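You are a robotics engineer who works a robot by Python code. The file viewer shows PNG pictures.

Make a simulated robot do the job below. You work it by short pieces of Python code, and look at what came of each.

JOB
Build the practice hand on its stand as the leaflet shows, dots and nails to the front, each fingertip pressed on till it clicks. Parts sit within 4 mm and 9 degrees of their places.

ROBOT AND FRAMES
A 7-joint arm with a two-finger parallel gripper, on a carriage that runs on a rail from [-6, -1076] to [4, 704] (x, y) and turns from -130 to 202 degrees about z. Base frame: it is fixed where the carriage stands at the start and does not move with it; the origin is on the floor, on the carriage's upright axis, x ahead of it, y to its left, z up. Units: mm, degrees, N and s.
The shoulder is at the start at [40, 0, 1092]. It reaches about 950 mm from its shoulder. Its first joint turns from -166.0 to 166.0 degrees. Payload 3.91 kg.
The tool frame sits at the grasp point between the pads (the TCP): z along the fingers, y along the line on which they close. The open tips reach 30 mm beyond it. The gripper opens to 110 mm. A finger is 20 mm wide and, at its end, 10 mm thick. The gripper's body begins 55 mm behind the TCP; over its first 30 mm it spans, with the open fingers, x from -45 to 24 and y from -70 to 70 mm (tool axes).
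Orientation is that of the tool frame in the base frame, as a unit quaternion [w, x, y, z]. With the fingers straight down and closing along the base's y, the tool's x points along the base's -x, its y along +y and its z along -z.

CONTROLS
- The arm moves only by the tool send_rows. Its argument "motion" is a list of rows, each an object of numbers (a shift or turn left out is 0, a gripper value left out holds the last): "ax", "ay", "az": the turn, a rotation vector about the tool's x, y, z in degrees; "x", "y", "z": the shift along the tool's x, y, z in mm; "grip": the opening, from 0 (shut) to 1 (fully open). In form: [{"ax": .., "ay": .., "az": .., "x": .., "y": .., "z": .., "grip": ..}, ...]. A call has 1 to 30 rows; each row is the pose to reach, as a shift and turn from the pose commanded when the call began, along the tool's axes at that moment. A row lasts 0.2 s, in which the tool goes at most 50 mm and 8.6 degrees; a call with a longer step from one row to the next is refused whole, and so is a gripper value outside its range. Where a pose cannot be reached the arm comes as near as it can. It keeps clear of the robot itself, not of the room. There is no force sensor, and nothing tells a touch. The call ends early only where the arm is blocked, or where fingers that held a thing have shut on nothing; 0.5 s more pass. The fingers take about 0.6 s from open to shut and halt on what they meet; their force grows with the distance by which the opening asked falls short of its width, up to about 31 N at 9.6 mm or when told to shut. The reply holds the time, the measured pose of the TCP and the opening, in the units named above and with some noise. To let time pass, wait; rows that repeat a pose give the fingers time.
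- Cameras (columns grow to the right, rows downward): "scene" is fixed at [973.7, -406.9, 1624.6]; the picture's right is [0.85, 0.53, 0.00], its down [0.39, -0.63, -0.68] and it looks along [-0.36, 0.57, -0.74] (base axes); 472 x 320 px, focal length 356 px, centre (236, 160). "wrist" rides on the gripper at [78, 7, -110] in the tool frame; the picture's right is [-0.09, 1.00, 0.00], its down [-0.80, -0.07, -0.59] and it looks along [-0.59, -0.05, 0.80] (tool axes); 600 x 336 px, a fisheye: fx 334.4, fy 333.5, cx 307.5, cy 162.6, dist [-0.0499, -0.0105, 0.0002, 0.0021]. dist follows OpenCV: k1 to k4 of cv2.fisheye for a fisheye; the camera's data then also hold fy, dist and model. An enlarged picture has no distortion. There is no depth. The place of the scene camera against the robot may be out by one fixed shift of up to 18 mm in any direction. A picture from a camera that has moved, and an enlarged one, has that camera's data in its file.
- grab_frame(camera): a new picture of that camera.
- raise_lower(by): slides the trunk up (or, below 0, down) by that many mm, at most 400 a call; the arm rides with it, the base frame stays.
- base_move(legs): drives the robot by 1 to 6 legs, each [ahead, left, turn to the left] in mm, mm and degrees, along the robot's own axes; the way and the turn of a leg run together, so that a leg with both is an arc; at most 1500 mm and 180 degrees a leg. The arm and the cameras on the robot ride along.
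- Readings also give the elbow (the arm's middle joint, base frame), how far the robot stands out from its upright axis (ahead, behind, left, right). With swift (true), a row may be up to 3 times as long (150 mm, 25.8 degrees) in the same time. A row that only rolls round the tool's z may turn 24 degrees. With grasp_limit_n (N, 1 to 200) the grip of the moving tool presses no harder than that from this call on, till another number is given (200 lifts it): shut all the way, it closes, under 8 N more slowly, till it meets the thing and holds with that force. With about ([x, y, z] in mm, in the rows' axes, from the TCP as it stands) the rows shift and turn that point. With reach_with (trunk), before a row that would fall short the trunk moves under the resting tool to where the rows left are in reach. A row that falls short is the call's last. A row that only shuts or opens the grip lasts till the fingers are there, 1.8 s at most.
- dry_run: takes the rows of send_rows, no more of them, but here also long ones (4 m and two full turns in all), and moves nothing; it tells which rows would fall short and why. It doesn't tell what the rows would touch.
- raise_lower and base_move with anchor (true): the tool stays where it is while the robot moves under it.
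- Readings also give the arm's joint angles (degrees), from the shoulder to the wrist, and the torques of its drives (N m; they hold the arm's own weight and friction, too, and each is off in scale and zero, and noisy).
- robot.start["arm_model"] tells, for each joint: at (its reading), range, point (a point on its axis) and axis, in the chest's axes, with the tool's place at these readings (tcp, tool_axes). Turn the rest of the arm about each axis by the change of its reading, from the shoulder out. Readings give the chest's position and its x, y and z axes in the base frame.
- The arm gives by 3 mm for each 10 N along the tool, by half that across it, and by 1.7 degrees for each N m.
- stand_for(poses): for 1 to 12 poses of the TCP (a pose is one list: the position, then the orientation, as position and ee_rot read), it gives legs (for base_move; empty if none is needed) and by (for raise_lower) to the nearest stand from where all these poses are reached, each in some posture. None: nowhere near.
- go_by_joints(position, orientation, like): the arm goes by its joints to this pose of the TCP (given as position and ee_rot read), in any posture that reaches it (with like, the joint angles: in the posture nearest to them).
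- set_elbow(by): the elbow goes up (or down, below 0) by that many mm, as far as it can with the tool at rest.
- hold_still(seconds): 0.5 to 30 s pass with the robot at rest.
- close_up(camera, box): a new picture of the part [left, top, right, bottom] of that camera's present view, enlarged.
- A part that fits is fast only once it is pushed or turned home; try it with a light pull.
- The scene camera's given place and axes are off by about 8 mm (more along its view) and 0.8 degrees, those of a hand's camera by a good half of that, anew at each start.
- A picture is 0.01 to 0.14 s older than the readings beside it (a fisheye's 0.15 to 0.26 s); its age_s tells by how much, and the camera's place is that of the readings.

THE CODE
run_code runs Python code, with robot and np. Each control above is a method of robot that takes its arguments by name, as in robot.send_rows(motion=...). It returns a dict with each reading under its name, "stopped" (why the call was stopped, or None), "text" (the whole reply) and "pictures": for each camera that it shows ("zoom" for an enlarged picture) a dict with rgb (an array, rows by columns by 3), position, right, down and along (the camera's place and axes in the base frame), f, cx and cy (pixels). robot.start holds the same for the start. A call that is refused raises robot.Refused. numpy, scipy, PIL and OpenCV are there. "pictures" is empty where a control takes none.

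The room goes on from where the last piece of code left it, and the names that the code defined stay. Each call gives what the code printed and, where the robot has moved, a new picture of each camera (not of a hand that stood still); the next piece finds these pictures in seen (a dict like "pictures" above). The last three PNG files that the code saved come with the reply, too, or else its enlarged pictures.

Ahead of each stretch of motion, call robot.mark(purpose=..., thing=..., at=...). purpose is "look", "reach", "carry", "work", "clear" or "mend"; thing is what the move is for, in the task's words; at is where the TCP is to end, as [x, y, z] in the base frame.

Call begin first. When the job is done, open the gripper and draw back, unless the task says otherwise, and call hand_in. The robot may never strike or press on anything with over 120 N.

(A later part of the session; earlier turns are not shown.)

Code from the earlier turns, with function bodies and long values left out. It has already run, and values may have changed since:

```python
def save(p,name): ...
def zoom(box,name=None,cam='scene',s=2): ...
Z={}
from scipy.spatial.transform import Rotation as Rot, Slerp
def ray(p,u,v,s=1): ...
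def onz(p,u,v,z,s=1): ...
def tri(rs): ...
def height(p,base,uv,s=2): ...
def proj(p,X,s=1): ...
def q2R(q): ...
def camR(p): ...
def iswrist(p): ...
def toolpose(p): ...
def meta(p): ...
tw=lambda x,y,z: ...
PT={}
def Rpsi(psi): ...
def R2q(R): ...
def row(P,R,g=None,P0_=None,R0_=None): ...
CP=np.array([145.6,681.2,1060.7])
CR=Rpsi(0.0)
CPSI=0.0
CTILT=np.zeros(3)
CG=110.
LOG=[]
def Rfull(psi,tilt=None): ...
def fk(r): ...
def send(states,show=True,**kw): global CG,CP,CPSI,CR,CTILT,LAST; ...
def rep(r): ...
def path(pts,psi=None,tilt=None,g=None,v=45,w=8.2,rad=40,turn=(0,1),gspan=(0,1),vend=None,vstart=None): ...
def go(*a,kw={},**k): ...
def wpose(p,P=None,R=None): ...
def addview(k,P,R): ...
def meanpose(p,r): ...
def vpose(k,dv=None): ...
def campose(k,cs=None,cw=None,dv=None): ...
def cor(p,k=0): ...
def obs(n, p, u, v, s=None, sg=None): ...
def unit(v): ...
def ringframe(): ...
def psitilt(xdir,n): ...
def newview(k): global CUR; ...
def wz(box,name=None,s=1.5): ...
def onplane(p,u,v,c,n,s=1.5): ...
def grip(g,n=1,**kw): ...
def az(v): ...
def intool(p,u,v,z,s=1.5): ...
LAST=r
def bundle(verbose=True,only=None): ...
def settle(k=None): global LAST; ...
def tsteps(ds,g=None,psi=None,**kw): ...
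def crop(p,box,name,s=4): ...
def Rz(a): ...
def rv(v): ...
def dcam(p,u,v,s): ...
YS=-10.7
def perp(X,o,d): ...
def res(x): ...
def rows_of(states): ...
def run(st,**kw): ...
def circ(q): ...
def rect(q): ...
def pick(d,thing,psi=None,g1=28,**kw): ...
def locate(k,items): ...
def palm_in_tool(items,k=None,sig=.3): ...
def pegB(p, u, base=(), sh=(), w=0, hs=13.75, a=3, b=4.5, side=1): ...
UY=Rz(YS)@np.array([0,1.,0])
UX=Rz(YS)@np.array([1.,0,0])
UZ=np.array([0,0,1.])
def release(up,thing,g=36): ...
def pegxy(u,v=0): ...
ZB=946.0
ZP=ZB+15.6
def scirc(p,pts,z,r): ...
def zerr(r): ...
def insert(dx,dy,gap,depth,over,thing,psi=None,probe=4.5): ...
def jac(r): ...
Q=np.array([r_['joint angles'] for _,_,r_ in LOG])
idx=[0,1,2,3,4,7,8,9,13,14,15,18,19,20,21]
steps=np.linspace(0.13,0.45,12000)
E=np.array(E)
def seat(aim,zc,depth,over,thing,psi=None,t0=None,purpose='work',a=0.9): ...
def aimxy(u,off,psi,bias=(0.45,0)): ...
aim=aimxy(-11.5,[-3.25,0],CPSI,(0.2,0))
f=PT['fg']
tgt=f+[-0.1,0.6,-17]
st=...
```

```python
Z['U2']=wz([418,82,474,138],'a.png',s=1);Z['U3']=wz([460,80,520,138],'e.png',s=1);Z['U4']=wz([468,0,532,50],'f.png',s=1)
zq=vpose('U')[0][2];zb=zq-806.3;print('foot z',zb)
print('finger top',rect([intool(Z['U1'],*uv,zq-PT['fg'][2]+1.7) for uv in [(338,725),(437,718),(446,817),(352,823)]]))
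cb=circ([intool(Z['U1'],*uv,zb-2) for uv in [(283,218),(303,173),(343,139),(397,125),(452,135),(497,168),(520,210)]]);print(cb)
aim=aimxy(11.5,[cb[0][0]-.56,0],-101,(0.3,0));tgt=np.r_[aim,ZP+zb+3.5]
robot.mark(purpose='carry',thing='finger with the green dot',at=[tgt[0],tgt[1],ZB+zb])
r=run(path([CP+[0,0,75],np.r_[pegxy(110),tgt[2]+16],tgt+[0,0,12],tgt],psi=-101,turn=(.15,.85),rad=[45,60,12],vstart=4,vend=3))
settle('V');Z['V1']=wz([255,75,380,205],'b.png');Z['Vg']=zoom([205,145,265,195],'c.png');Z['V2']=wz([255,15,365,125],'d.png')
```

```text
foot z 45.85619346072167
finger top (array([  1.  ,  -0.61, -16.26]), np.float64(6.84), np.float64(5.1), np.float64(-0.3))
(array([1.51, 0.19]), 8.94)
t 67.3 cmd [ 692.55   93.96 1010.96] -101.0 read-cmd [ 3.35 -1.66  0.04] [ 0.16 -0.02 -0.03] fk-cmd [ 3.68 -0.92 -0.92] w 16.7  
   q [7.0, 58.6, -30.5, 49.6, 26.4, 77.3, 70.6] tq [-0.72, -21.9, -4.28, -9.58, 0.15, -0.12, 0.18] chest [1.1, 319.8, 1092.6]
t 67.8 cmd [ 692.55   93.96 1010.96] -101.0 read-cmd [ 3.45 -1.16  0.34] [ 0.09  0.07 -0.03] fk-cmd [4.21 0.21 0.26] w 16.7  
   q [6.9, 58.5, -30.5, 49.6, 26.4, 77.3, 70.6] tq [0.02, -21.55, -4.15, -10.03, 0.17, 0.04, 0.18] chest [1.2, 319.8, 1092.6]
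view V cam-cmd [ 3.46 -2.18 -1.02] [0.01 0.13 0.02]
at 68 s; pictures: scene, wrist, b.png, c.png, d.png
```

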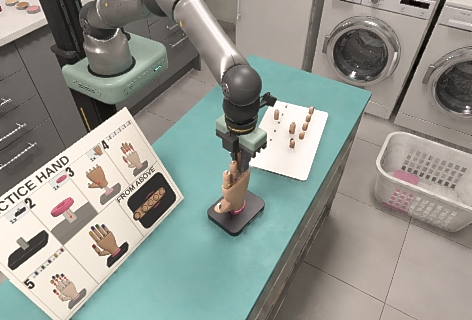

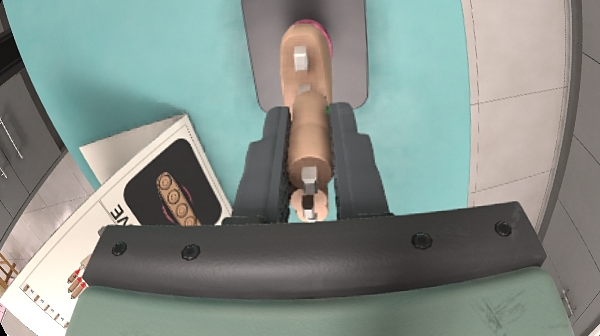

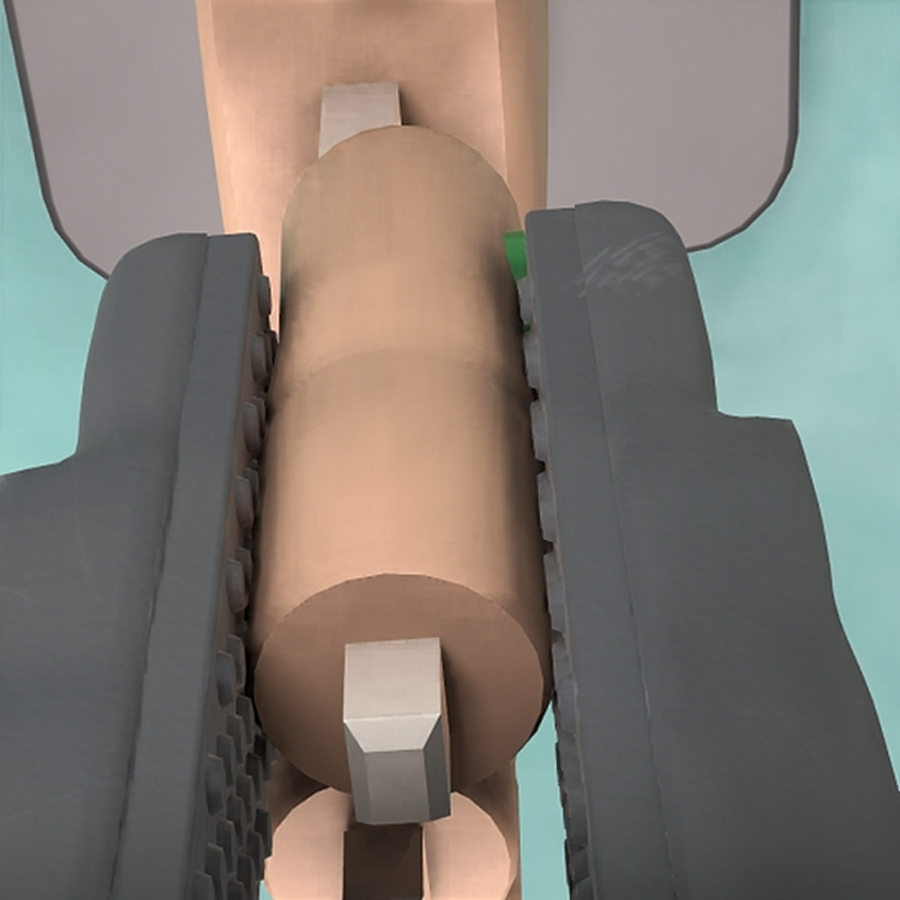

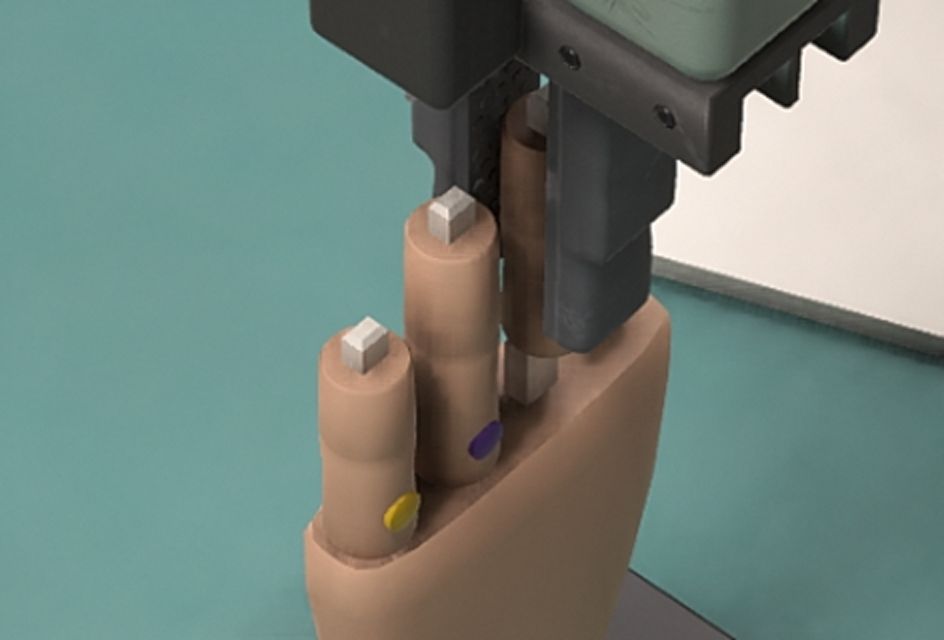

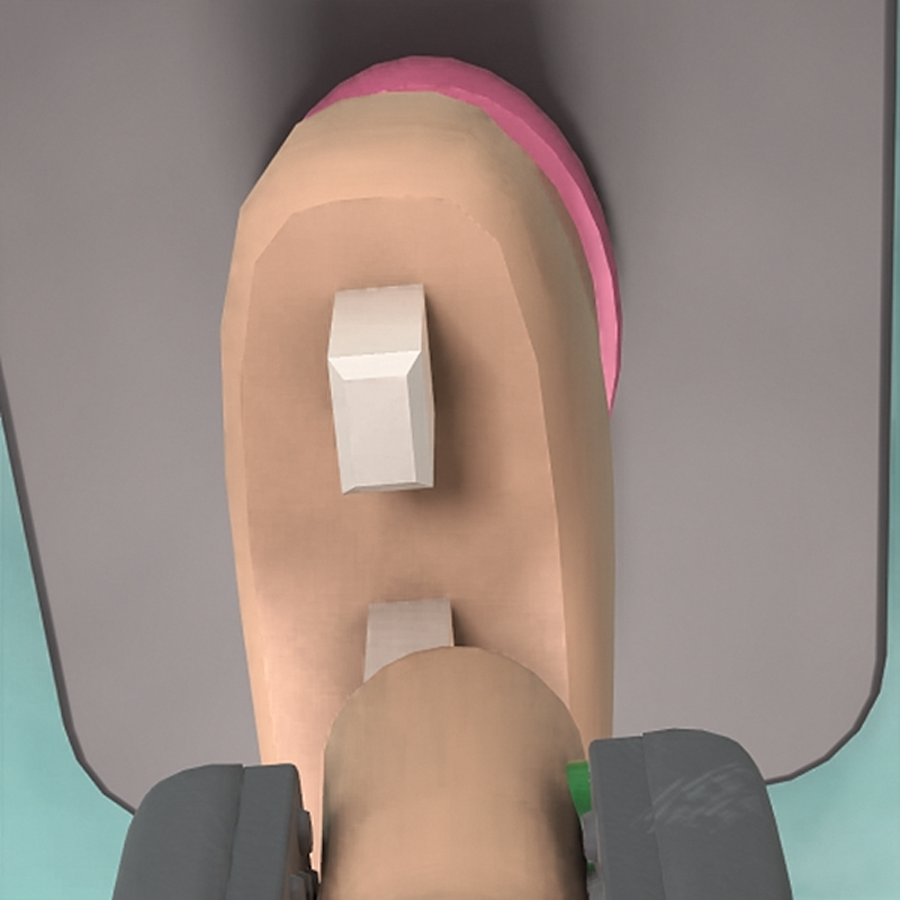

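```python
c,R=palm_in_tool(pegB(Z['V2'],34.5,[(336,291),(423,284)],[(327,358),(422,350),(433,486),(342,494)])+pegB(Z['V2'],11.5,[(369,604),(450,599)]))
pt=c+R@[0,11.5,15.6];print('peg top',pt,'yaw',az(R[:,1]),'peg in cmd',(CP+CR@pt),pegxy(11.5))
cb=circ([intool(Z['V1'],*uv,zb-2) for uv in [(283,218),(303,173),(343,139),(397,125),(452,135),(497,168),(520,210)]]);print(cb)
r=tsteps([[0,-1.0,2.0]])
settle('W');Z['W2']=wz([255,15,365,125],'d.png')
```

```text
palm vs expected [-1.54  0.42  0.  ] rot [-0.1   0.42  0.44] maxres 0.1 sd [0.2  0.12 0.52 0.21 0.2  0.21]
peg top [ 0.32 -2.84 48.95] yaw 0.13380055425961881 peg in cmd [689.83  94.82 962.01] [693.04  94.9 ]
(array([1.51, 0.19]), 8.94)
t 68.5 cmd [ 691.57   94.15 1008.96] -101.0 read-cmd [ 2.13 -0.95  0.44] [0.09 0.07 0.13] fk-cmd [ 2.65 -0.26  0.22] w 16.7  
   q [6.7, 58.1, -30.5, 50.8, 26.3, 76.6, 70.3] tq [0.32, -21.24, -4.04, -9.91, 0.17, 0.11, 0.31] chest [1.2, 319.8, 1092.6]
t 69.0 cmd [ 691.57   94.15 1008.96] -101.0 read-cmd [ 2.43 -1.05  0.54] [ 0.09  0.07 -0.03] fk-cmd [ 2.69  0.01 -0.4 ] w 16.7  
   q [6.7, 58.2, -30.5, 50.7, 26.3, 76.7, 70.4] tq [-0.28, -21.54, -4.14, -9.8, 0.18, 0.01, 0.24] chest [1.2, 319.8, 1092.6]
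view W cam-cmd [ 2.83 -1.29  0.19] [ 0.04  0.24 -0.06]
at 69 s; pictures: scene, wrist, d.png
```

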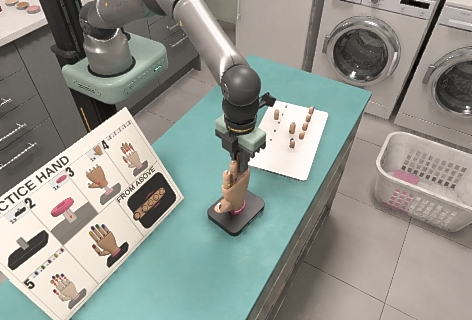

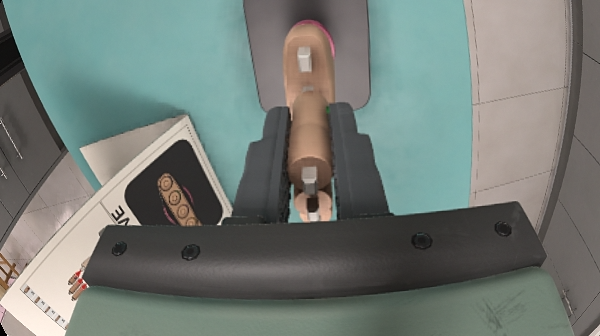

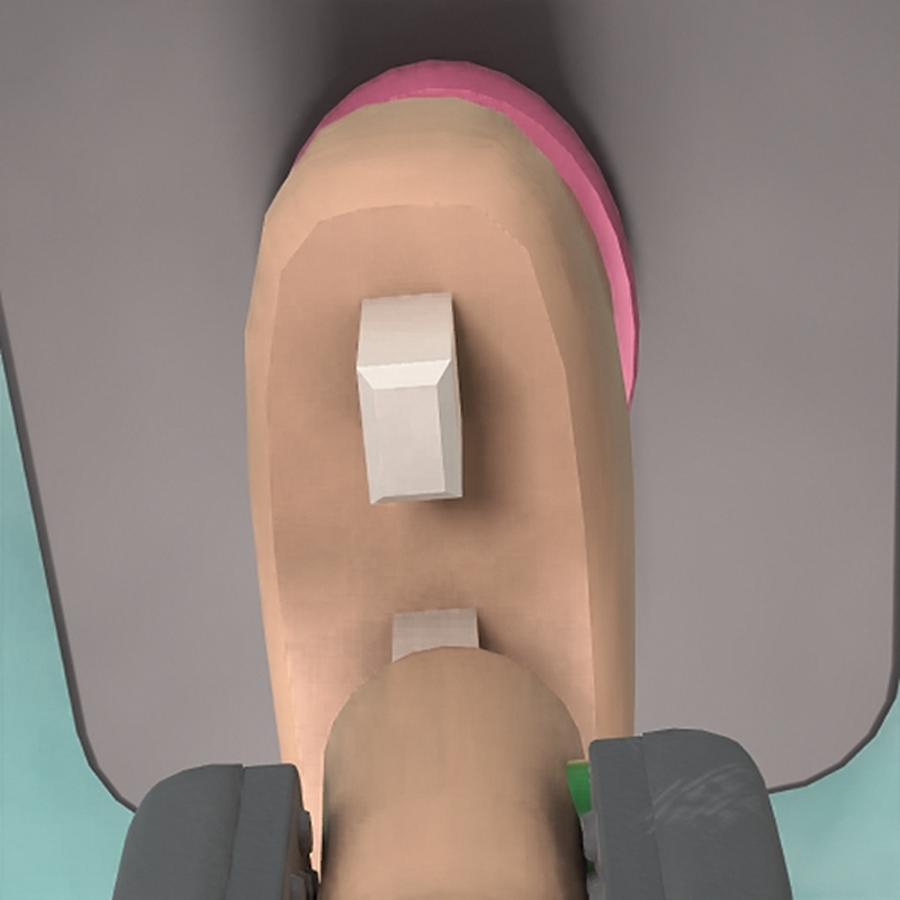

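```python
c,R=palm_in_tool(pegB(Z['W2'],34.5,[(363,299),(451,292)],[(356,367),(452,359),(463,496),(371,504)])+pegB(Z['W2'],11.5,[(394,613),(476,607)]))
pt=c+R@[0,11.5,15.6];print('peg top',pt,'yaw',az(R[:,1]),'peg in cmd',(CP+CR@pt),pegxy(11.5))
d=np.r_[pt[:2]-[0.95,0.15],0];print(d);assert np.linalg.norm(d)<2.5
aim=(CP+CR@d*0.85)[:2]
ok=seat(aim,ZP+zb,15.6,3,'finger with the green dot')
Z['Wg']=zoom([205,145,265,195],'c.png')
```

```text
palm vs expected [-1.49  0.36  0.02] rot [0.01 0.51 0.46] maxres 0.09 sd [0.2  0.12 0.52 0.21 0.2  0.21]
peg top [ 0.   -0.92 47.65] yaw 0.10860965035951126 peg in cmd [690.67  94.33 961.31] [693.04  94.9 ]
[-0.95 -1.07  0.  ]
t 70.6 cmd [ 690.52   93.54 1002.66] -101.0 read-cmd [ 1.18 -1.74 -0.06] [ 0.09  0.07 -0.03] fk-cmd [ 1.92 -0.08 -1.06] w 16.7  
   q [6.6, 58.2, -30.4, 51.9, 26.4, 75.6, 70.0] tq [0.23, -21.29, -4.01, -9.22, 0.29, 0.0, 0.17] chest [1.2, 319.8, 1092.6]
probe: z lag -0.56 dtq [0.25 0.58]
t 71.7 cmd [690.52  93.54 988.86] -101.0 read-cmd [ 0.48 -0.04  2.64] [ 0.07 -0.09  0.13] fk-cmd [ 1.75 -0.54  1.99] w 16.7  
   q [6.5, 58.6, -30.2, 52.9, 26.5, 74.1, 69.7] tq [0.25, -17.07, -2.92, -6.49, 0.15, 0.06, 0.24] chest [0.8, 319.9, 1092.7]
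at 72 s; pictures: scene, wrist, c.png
```

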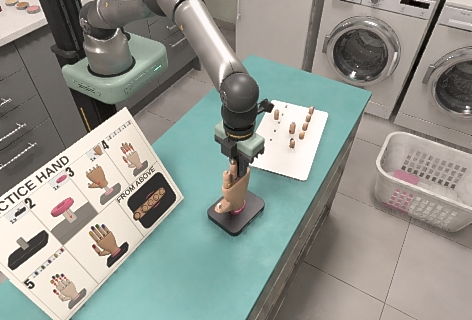

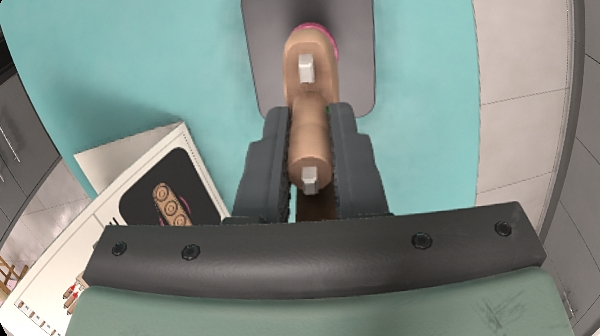

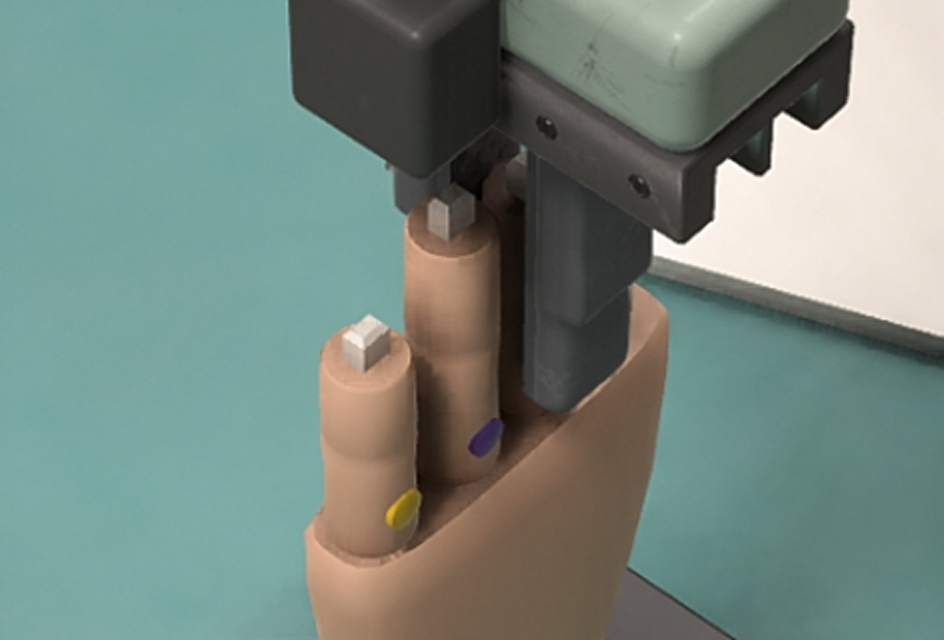

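```python
rb=rect([onz(cor(Z['P2']),*uv,PT['fb'][2]-1.7,1) for uv in [(190,425),(231,394),(280,450),(240,478)]]);print(rb)
print(az(onz(cor(Z['P2']),296,418,PT['fb'][2]-8,1)-onz(cor(Z['P2']),247,363,PT['fb'][2]-8,1)))
psi=(rb[3]%180+14.1)/2;print(psi);assert 10<psi<20
release(2.5,'finger with the green dot')
f=PT['fb'];tgt=np.r_[f[:2]+[-0.7,0.6],852]
robot.mark(purpose='reach',thing='finger with the blue dot',at=list(tgt))
st=path([CP+UZ*35+UY*45,tgt+[5,-50,125],tgt+[0,0,70],tgt],psi=psi,g=32,turn=(.15,.8),gspan=(.5,.8),rad=[25,50,28],vstart=8,vend=2);st.append(st[-1][:3]+(0,))
r=run(st)
newview('X');Z['X1']=wz([255,75,380,205],'a.png');Z['Xg']=zoom([205,145,265,195],'b.png')
```

```text
(array([613.77, 489.52, 847.15]), np.float64(6.92), np.float64(5.39), np.float64(-166.0))
12.005036931474505
14.05
t 77.4 cmd [613.09 490.11 852.  ] 14.0 read-cmd [ 0.41 -1.11  0.1 ] [ 0.    0.   -0.04] fk-cmd [ 1.1   0.23 -0.04] w 16.4  
   q [-20.4, 52.4, -5.8, 84.8, 6.7, 43.1, -2.2] tq [-0.06, -19.84, -0.69, -8.46, 0.18, 0.08, 0.19] chest [1.7, 318.9, 1092.0]
view X cam-cmd [ 0.6   0.2  -0.88] [ 0.08 -0.   -0.06]
at 77 s; pictures: scene, wrist, a.png, b.png
```

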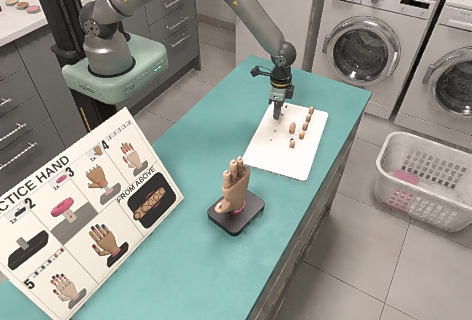

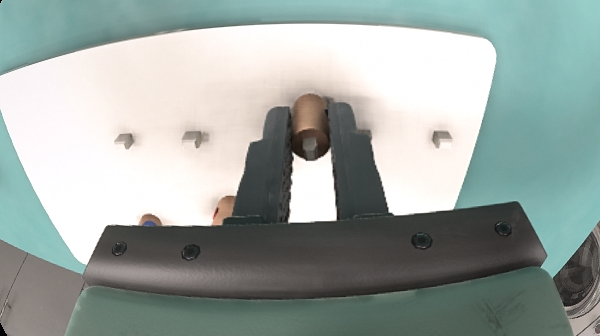

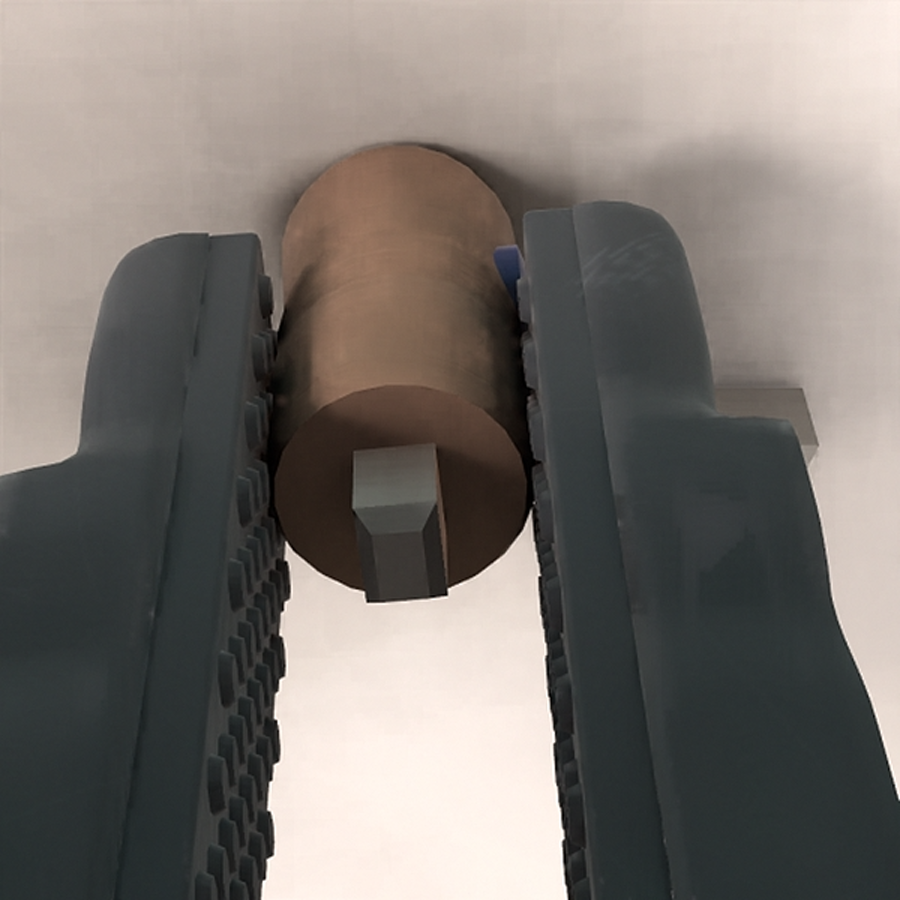

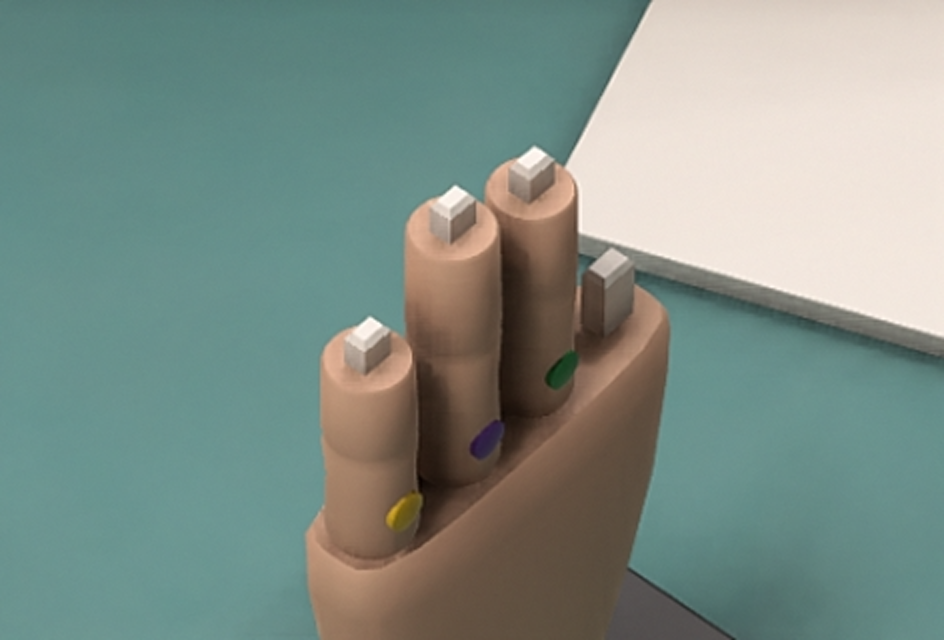

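View /workdir/runs/start0/e.png

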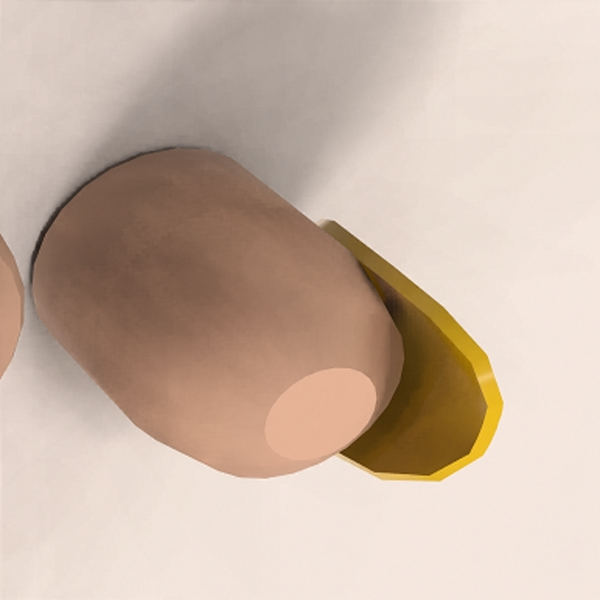

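```python
zq=vpose('X')[0][2];zb=zq-806.3;print('foot z',zb)
print('finger top',rect([intool(Z['X1'],*uv,zq-PT['fb'][2]+1.7) for uv in [(352,510),(438,501),(448,595),(366,603)]]))
cb=circ([intool(Z['X1'],*uv,zb-2) for uv in [(283,235),(303,190),(343,157),(397,143),(450,155),(492,188),(513,230)]]);print(cb)
aim=aimxy(34.5,[cb[0][0]-.56,0],-101,(0.9,0));tgt=np.r_[aim,ZP+zb+3]
robot.mark(purpose='carry',thing='finger with the blue dot',at=[tgt[0],tgt[1],ZB+zb])
r=run(path([CP+[0,0,75],np.r_[pegxy(130),tgt[2]+14],tgt+[0,0,11],tgt],psi=-101.2,turn=(.1,.88),rad=[45,60,11],vstart=5,vend=3))
settle('Y');Z['Y1']=wz([255,45,380,175],'b.png');Z['Yg']=zoom([205,145,265,195],'c.png');save(Z['U2'],'d.png')
```

```text
foot z 45.309933529534646
finger top (array([ 0.51, -0.14,  4.46]), np.float64(6.92), np.float64(5.1), np.float64(-1.6))
(array([ 0.66, -0.16]), 8.62)
t 81.6 cmd [ 696.39  117.4  1009.91] -101.2 read-cmd [ 0.61 -3.7   0.09] [-0.02 -0.16  0.08] fk-cmd [ 1.01 -2.03  0.5 ] w 16.4  
   q [4.4, 57.1, -30.6, 52.7, 26.1, 75.6, 71.9] tq [-0.6, -21.38, -3.93, -9.77, 0.14, 0.02, 0.21] chest [1.7, 318.8, 1092.0]
t 82.1 cmd [ 696.39  117.4  1009.91] -101.2 read-cmd [ 0.61 -3.4   0.29] [-0.18 -0.15  0.08] fk-cmd [ 1.01 -2.03  0.5 ] w 16.4  
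   q [4.4, 57.1, -30.6, 52.7, 26.1, 75.6, 72.0] tq [-0.06, -21.56, -4.13, -9.6, 0.19, 0.04, 0.14] chest [1.7, 318.9, 1092.0]
view Y cam-cmd [ 0.42 -2.99  1.15] [-0.15 -0.1   0.11]
at 82 s; pictures: scene, wrist, b.png, c.png, d.png
```

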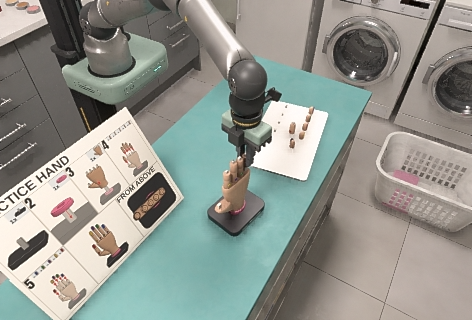

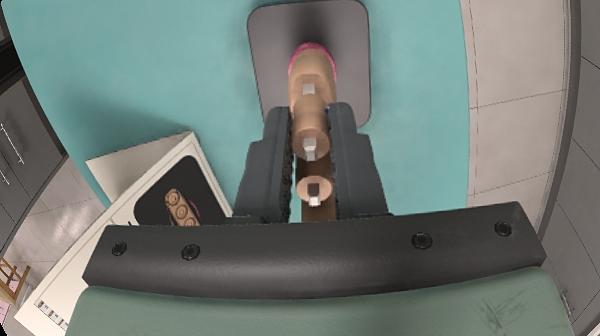

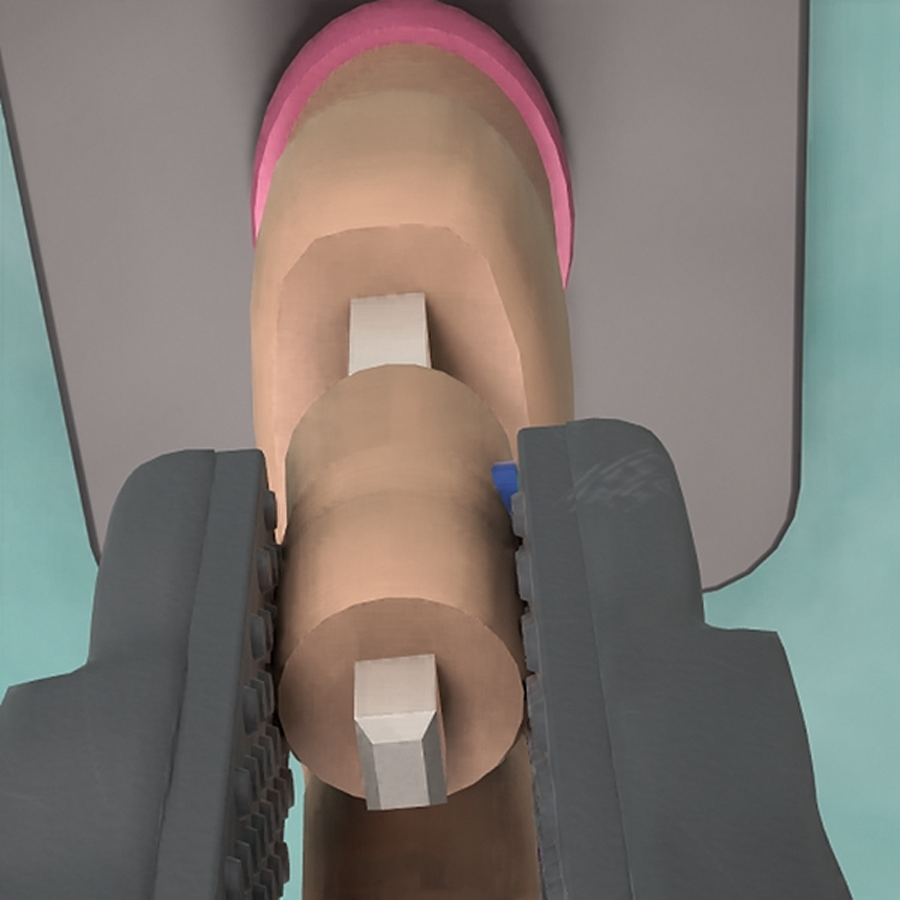

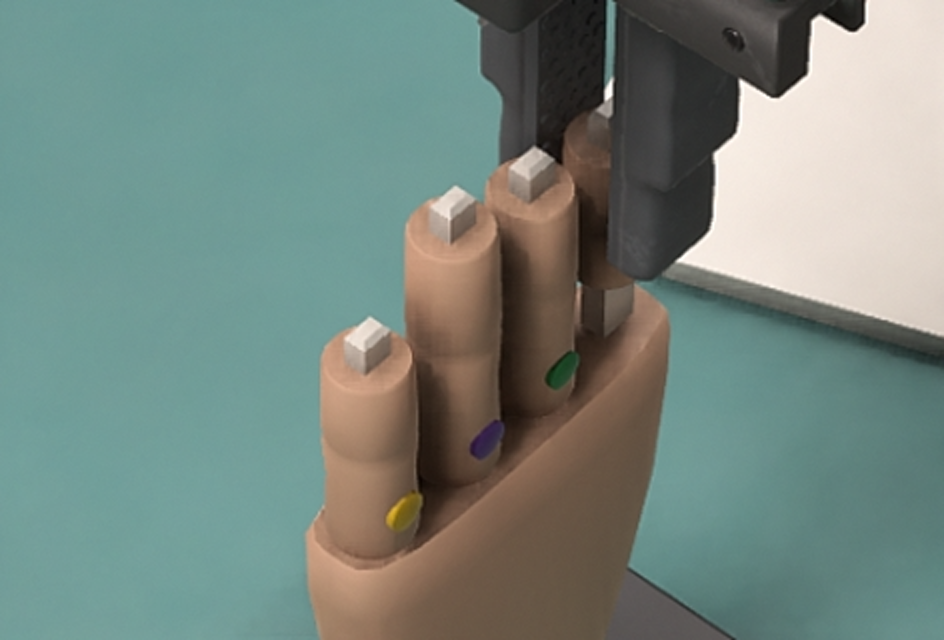

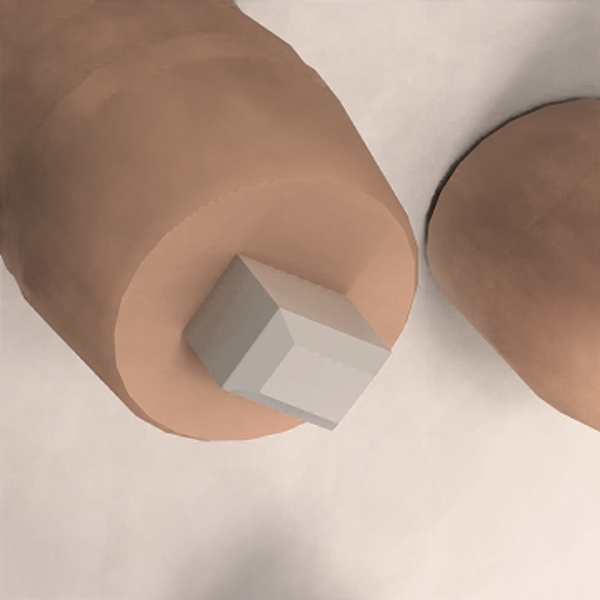

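```python
Pv,Rv=vpose('Y');zz=Pv[2]-ZB
b=np.array([intool(Z['Y1'],*uv,zz) for uv in [(351,298),(425,292)]]);pt=b.mean(0)-[4.5+0.1,0,0];print(b,pt)
rt=rect([intool(Z['Y1'],*uv,4.46) for uv in [(354,718),(437,711),(447,803),(367,810)]]);print(rt,'palm yaw in tool',az(Rv.T@UY)+0.45)
d=np.r_[pt[:2]-[0.2,-0.1],0];print(d);assert np.linalg.norm(d)<3
aim=(CP+CR@d*0.8)[:2]
ok=seat(aim,ZP+zb,15.6,3,'finger with the blue dot',psi=CPSI+(rt[3]-1.6)/2)
Z['Yg2']=zoom([205,145,265,195],'c.png')
print(rect([onz(cor(Z['U2']),*uv,PT['fr'][2]-1.7,1) for uv in [(222,388),(280,307),(392,350),(332,431)]]),PT['fr'])
```

```text
[[ 5.61 -3.53 64.63]
 [ 5.61  2.62 64.63]] [ 1.01 -0.46 64.63]
(array([ 0.54, -0.07,  4.46]), np.float64(6.97), np.float64(5.06), np.float64(-1.2)) palm yaw in tool 0.041426564086795625
[ 0.81 -0.36  0.  ]
t 83.8 cmd [ 696.23  118.1  1002.11] -102.6 read-cmd [-0.83 -2.    0.59] [-0.02 -0.16  0.1 ] fk-cmd [ 0.42 -0.02  1.23] w 16.4  
   q [3.9, 57.1, -30.7, 54.0, 26.4, 74.4, 73.2] tq [0.1, -21.48, -4.13, -9.37, 0.22, 0.0, 0.21] chest [1.7, 318.9, 1092.0]
probe: z lag 0.91 dtq [0.08 0.23]
t 84.8 cmd [696.23 118.1  988.31] -102.6 read-cmd [ 0.87 -2.2   4.79] [-0.18 -0.14  0.1 ] fk-cmd [ 0.9  -0.57  2.92] w 16.4  
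   q [3.2, 58.3, -32.4, 54.4, 28.3, 73.7, 72.4] tq [0.07, -19.06, -3.58, -7.62, 0.26, -0.23, 0.15] chest [1.4, 319.0, 1091.7]
(array([689.64, 450.95, 852.04]), np.float64(7.01), np.float64(5.12), np.float64(163.1)) [691.06 450.9  853.74]
at 85 s; pictures: scene, wrist, c.png
```

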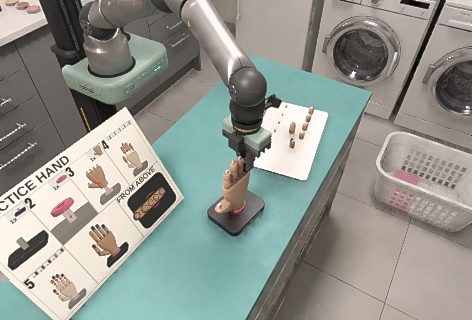

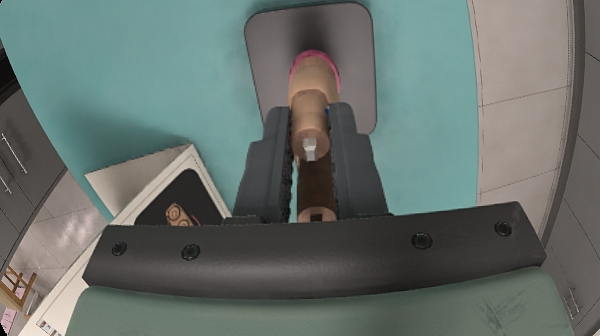

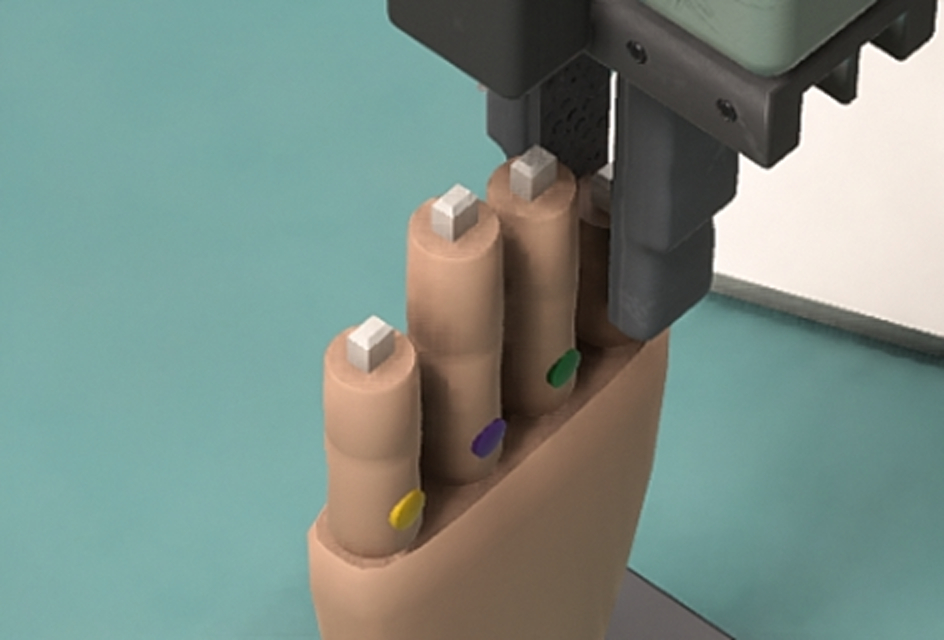

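```python
def toolplane(p,k,uv,axis,val):
    Pv,Rv=vpose(k);o,d=ray(cor(p),*uv,2);o,d=Rv.T@(o-Pv),Rv.T@d;return o+d*(val-o[axis])/d[axis]
print('box',[toolplane(Z['g0'],'0',uv,0,-45) for uv in [(515,222),(592,180)]],[toolplane(Z['Ng'],'N',uv,0,-45) for uv in [(228,190),(80,103)]])
def tooltri(items):
    rs=[]
    for p,k,uv in items:
        Pv,Rv=vpose(k);o,d=ray(cor(p),*uv,2);rs.append((Rv.T@(o-Pv),Rv.T@d))
    return tri(rs)
print('box corner',tooltri([(Z['g0'],'0',(515,222)),(Z['Ng'],'N',(78,103))]))
print('rail corner',tooltri([(Z['g0'],'0',(353,282)),(Z['Ag'],'As',(563,228)),(Z['Eg'],'F',(732,133))]))
print('rail N',toolplane(Z['Ng'],'N',(528,267),2,-55),toolplane(Z['Ng'],'N',(725,105),2,-55))
p=cor(Z['Lg'])
for z in (884,885,886): print(z,Rz(-YS)@(onz(p,283,511,z,2)-np.r_[pegxy(0),0]))
print([Rz(-YS)@(onz(p,*uv,ZB,2)-np.r_[pegxy(0),0]) for uv in [(361,284),(426,226),(490,171),(553,116)]])
print(PT['palm0T'],PT['palm0B'],PT['palm0S'],PT['palm1B'],PT['palm1S'],PT['palm4B'])
```

```text
box [array([-45.  , -16.65, -60.7 ]), array([-45.  ,  13.46, -59.92])] [array([-45.  ,  17.7 , -62.15]), array([-45.  , -12.65, -59.32])]
box corner (array([-43.53, -14.22, -58.6 ]), [1.08, 1.08])
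rail corner (array([-22.97, -55.58, -55.59]), [0.3, 1.53, 1.52])
rail N [-22.49  55.82 -55.  ] [ 21.49  56.28 -55.  ]
884 [  1.52 -67.19 884.  ]
885 [  2.03 -67.69 885.  ]
886 [  2.54 -68.18 886.  ]
[array([  2.92, -38.95, 946.  ]), array([  2.66, -15.87, 946.  ]), array([  2.82,   7.  , 946.  ]), array([  2.81,  30.33, 946.  ])]
[526.11 196.52 866.13] [528.33 192.35 849.79] [527.9  193.29 863.82] [528.99 162.05 910.88] [529.32 161.94 924.82] [529.    93.22 910.56]
at 85 s; pictures: none, as the robot has not moved
```

```python
def pitchvec(psi,th): return np.cross(UZ,Rpsi(psi)[:,0])*th
def withpitch(st,th0,th1):
    p0=CPSI;p1=st[-1][1]
    return [(P,p,pitchvec(p,th0+(th1-th0)*(p-p0)/(p1-p0)),g) for P,p,t,g in st]
release(3,'finger with the blue dot')
psi=-16.9;TH=20;Rr=Rfull(psi,pitchvec(psi,TH))
G=np.array([690.5-0.6,450.9+0.7,806.3+28]);tgt=G-Rr@[0,0,19]
robot.mark(purpose='reach',thing='thumb with the red dot',at=list(tgt))
st=withpitch(path([CP+UZ*20+UY*55,tgt+[0,-50,115],tgt+[0,0,65],tgt],psi=psi,g=33,turn=(.15,.8),gspan=(.5,.8),rad=[25,50,28],vstart=8,vend=2,w=7.8),0,TH);st.append(st[-1][:3]+(0,))
r=run(st)
newview('Z');Z['Z1']=wz([255,65,380,195],'a.png');Z['Zg']=zoom([200,150,270,215],'b.png');Z['Zg2']=zoom([252,100,330,153],'c.png')
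```

```text
t 89.7 cmd [683.68 453.49 852.15] -16.9 read-cmd [ 0.72 -2.29  1.15] [-0.2  -0.11  0.05] fk-cmd [ 1.45 -0.2   1.63] w 19.0  
   q [-26.3, 54.7, -17.3, 84.7, 5.9, 25.4, 29.9] tq [-0.25, -19.5, -3.27, -8.02, 0.03, -0.43, 0.22] chest [1.7, 318.9, 1091.6]
view Z cam-cmd [ 1.83 -3.32  0.66] [-0.29 -0.   -0.11]
at 90 s; pictures: scene, wrist, a.png, b.png, c.png
```

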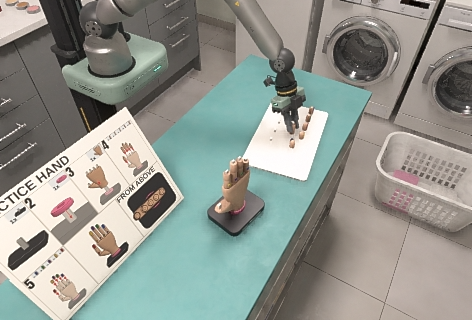

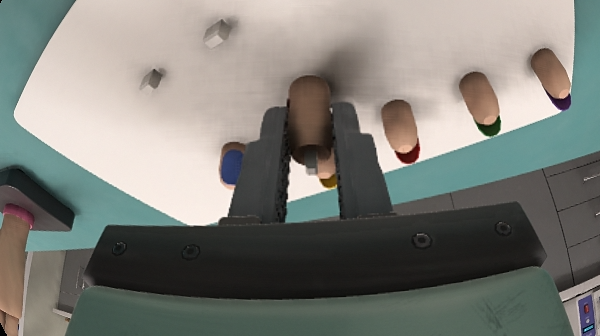

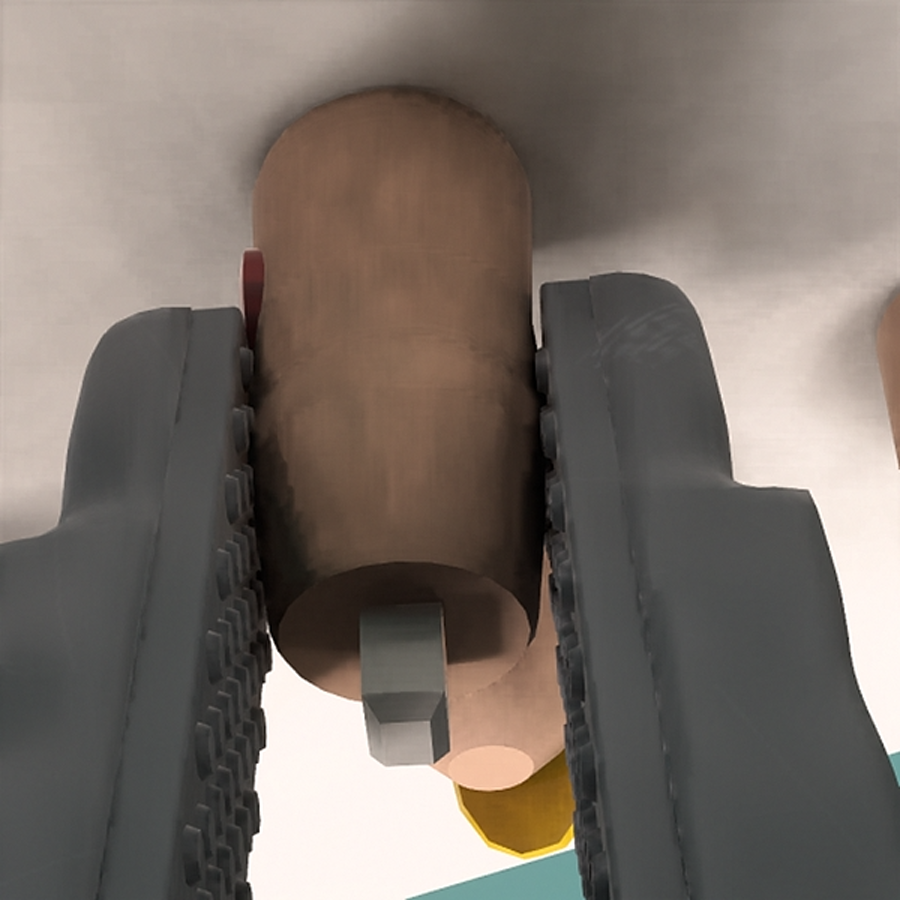

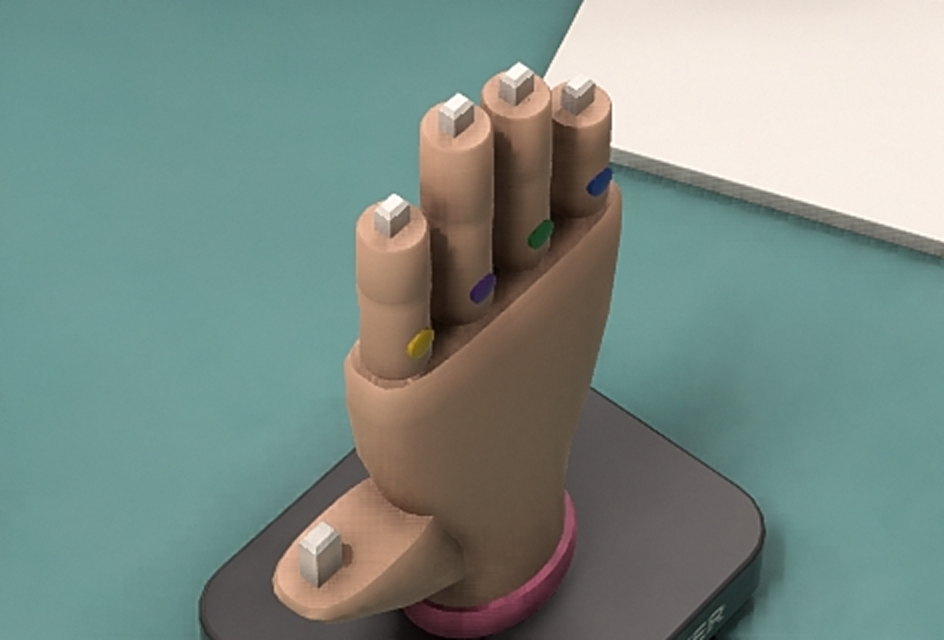

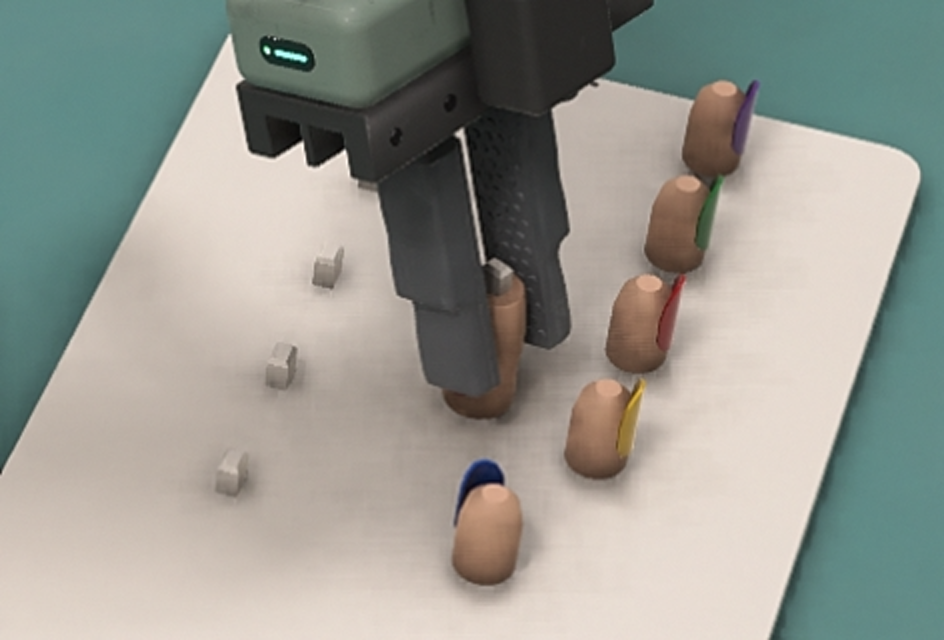

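```python
TIPS={}
for n_,a_,b_ in [('tp',(727,88),(725,88)),('tg',(690,183),(688,183)),('tr',(652,283),(649,283)),('ty',(612,387),(609,387)),('tb',(496,493),(494,493))]:
    z=PT[n_][2];TIPS[n_]=PT[n_]+onz(cor(Z['Zg2']),*b_,z,2)-onz(cor(Z['tray2']),*a_,z,2)
print(TIPS)
locate('Z',[(TIPS['ty'],Z['Z1'],491,767,1.5)])
Pv,Rv=vpose('Z');p=cor(Z['Z1']);RL=Rpsi(CPSI)
rt=rect([onz(p,*uv,PT['fr'][2]-1.7,1.5) for uv in [(361,699),(446,692),(450,759),(369,765)]]);print(rt,RL.T@(rt[0]-Pv))
tf=circ([onz(p,*uv,PT['fr'][2]-8,1.5) for uv in [(279,640),(310,590),(400,562),(490,580),(530,635),(490,690),(320,685)]]);print(tf,RL.T@(np.r_[tf[0],0]-Pv))
for z in (806.3,807.3,808.3):
    cb=circ([onz(p,*uv,z,1.5) for uv in [(256,178),(285,128),(335,97),(388,87),(445,95),(497,125),(526,168)]]);print(z,cb,RL.T@(np.r_[cb[0],z]-Pv))
print('scene top',onz(cor(Z['Zg2']),499,266,PT['fr'][2],2),'before',onz(cor(Z['tray2']),504,267,PT['fr'][2],2))
print('scene foot',scirc(Z['Zg2'],[(445,398),(457,412),(480,418),(503,411),(514,396)],807.3,9.2),'before',scirc(Z['tray2'],[(451,393),(463,409),(486,415),(509,408),(521,392)],807.3,9.2))
```

```text
{'tp': array([705.62, 577.67, 833.74]), 'tg': array([712.85, 532.56, 833.54]), 'tr': array([720.29, 487.39, 833.26]), 'ty': array([727.48, 442.08, 833.17]), 'tb': array([718.31, 389.49, 832.79])}
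locate Z [-0.54 -0.07 -0.28  0.    0.01 -0.  ] true-cmd [ 0.74 -2.88  0.62] res 0.022966076465309015
(array([691.34, 448.14, 852.04]), np.float64(7.77), np.float64(5.18), np.float64(162.6)) [-7.34 -0.35  0.74]
(array([690.61, 448.66]), 7.99) [ -6.48  -0.07 852.77]
806.3 (array([690.48, 448.73]), 9.94) [-6.34 -0.03 46.47]
807.3 (array([689.57, 449.06]), 9.86) [-5.38  0.02 45.47]
808.3 (array([688.66, 449.39]), 9.77) [-4.41  0.07 44.47]
scene top [689.49 449.94 853.74] before [690.82 450.25 853.74]
scene foot (array([689.58, 448.98]), np.float64(0.6759334531804839)) before (array([690.63, 451.04]), np.float64(0.8543903436876885))
at 90 s; pictures: none, as the robot has not moved
```

```python
ZTB=885.8;psi=79.2
foot=np.array([-6.4,0,46.5]);tgt=np.r_[pegxy(-63.8,-.3)-[0.8,-0.8],ZTB+15.6+3.5]-Rpsi(psi)@foot;print(tgt)
robot.mark(purpose='carry',thing='thumb with the red dot',at=list(tgt-[0,0,19]))
st=withpitch(path([CP+[0,0,70],[605,170,972],[590,18,972],tgt+[0,0,14],tgt],psi=psi,turn=(.1,.62),rad=[35,70,55,14],vstart=5,vend=3,v=40),TH,TH)
for P,p_,t_,g in st: print(P,round(p_),end=' | ')
r=run(st);print(r['elbow'])
settle('AA');Z['AA1']=wz([245,15,385,185],'a.png');Z['AAg']=zoom([195,170,260,220],'b.png')
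```

```text
[676.76  15.48 951.4 ]
[683.68 453.49 863.4 ] -17 | [683.68 453.48 887.45] -17 | [680.98 443.74 916.43] -14 | [675.13 422.67 927.48] -6 | [668.57 399.04 931.73] 1 | [662.01 375.39 935.89] 9 | [655.44 351.74 940.04] 17 | [648.88 328.1  944.2 ] 25 | [642.32 304.45 948.36] 33 | [635.75 280.8  952.52] 41 | [629.19 257.16 956.67] 48 | [622.65 233.5  960.81] 56 | [616.52 209.67 964.52] 64 | [611.13 185.55 967.49] 72 | [606.26 160.09 969.8 ] 79 | [600.6  122.28 971.7 ] 79 | [596.53  84.22 972.  ] 79 | [596.26  46.1  971.74] 79 | [620.    18.81 969.73] 79 | [654.35  16.13 967.1 ] 79 | [674.56  15.54 960.44] 79 | [676.76  15.48 951.4 ] 79 | t 94.8 cmd [676.76  15.48 951.4 ] 79.2 read-cmd [ 1.04 -2.48  0.8 ] [-0.14 -0.14 -0.02] fk-cmd [ 0.89 -1.    0.15] w 19.0  
   q [39.8, 70.7, 30.5, 35.8, -9.6, 82.4, -104.8] tq [0.31, -23.01, 4.71, -9.1, 0.71, 0.04, 0.27] chest [2.0, 318.8, 1093.1]
[335.1, 98.1, 1187.0]
t 95.3 cmd [676.76  15.48 951.4 ] 79.2 read-cmd [ 0.94 -2.48  0.9 ] [-0.14 -0.14 -0.02] fk-cmd [ 1.07 -1.16  1.35] w 19.0  
   q [39.8, 70.6, 30.5, 35.8, -9.6, 82.4, -104.8] tq [-0.21, -23.01, 4.6, -9.45, 0.73, 0.19, 0.2] chest [2.0, 318.8, 1093.1]
view AA cam-cmd [ 0.94 -1.42  0.07] [-0.18 -0.18 -0.11]
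at 95 s; pictures: scene, wrist, a.png, b.png
```

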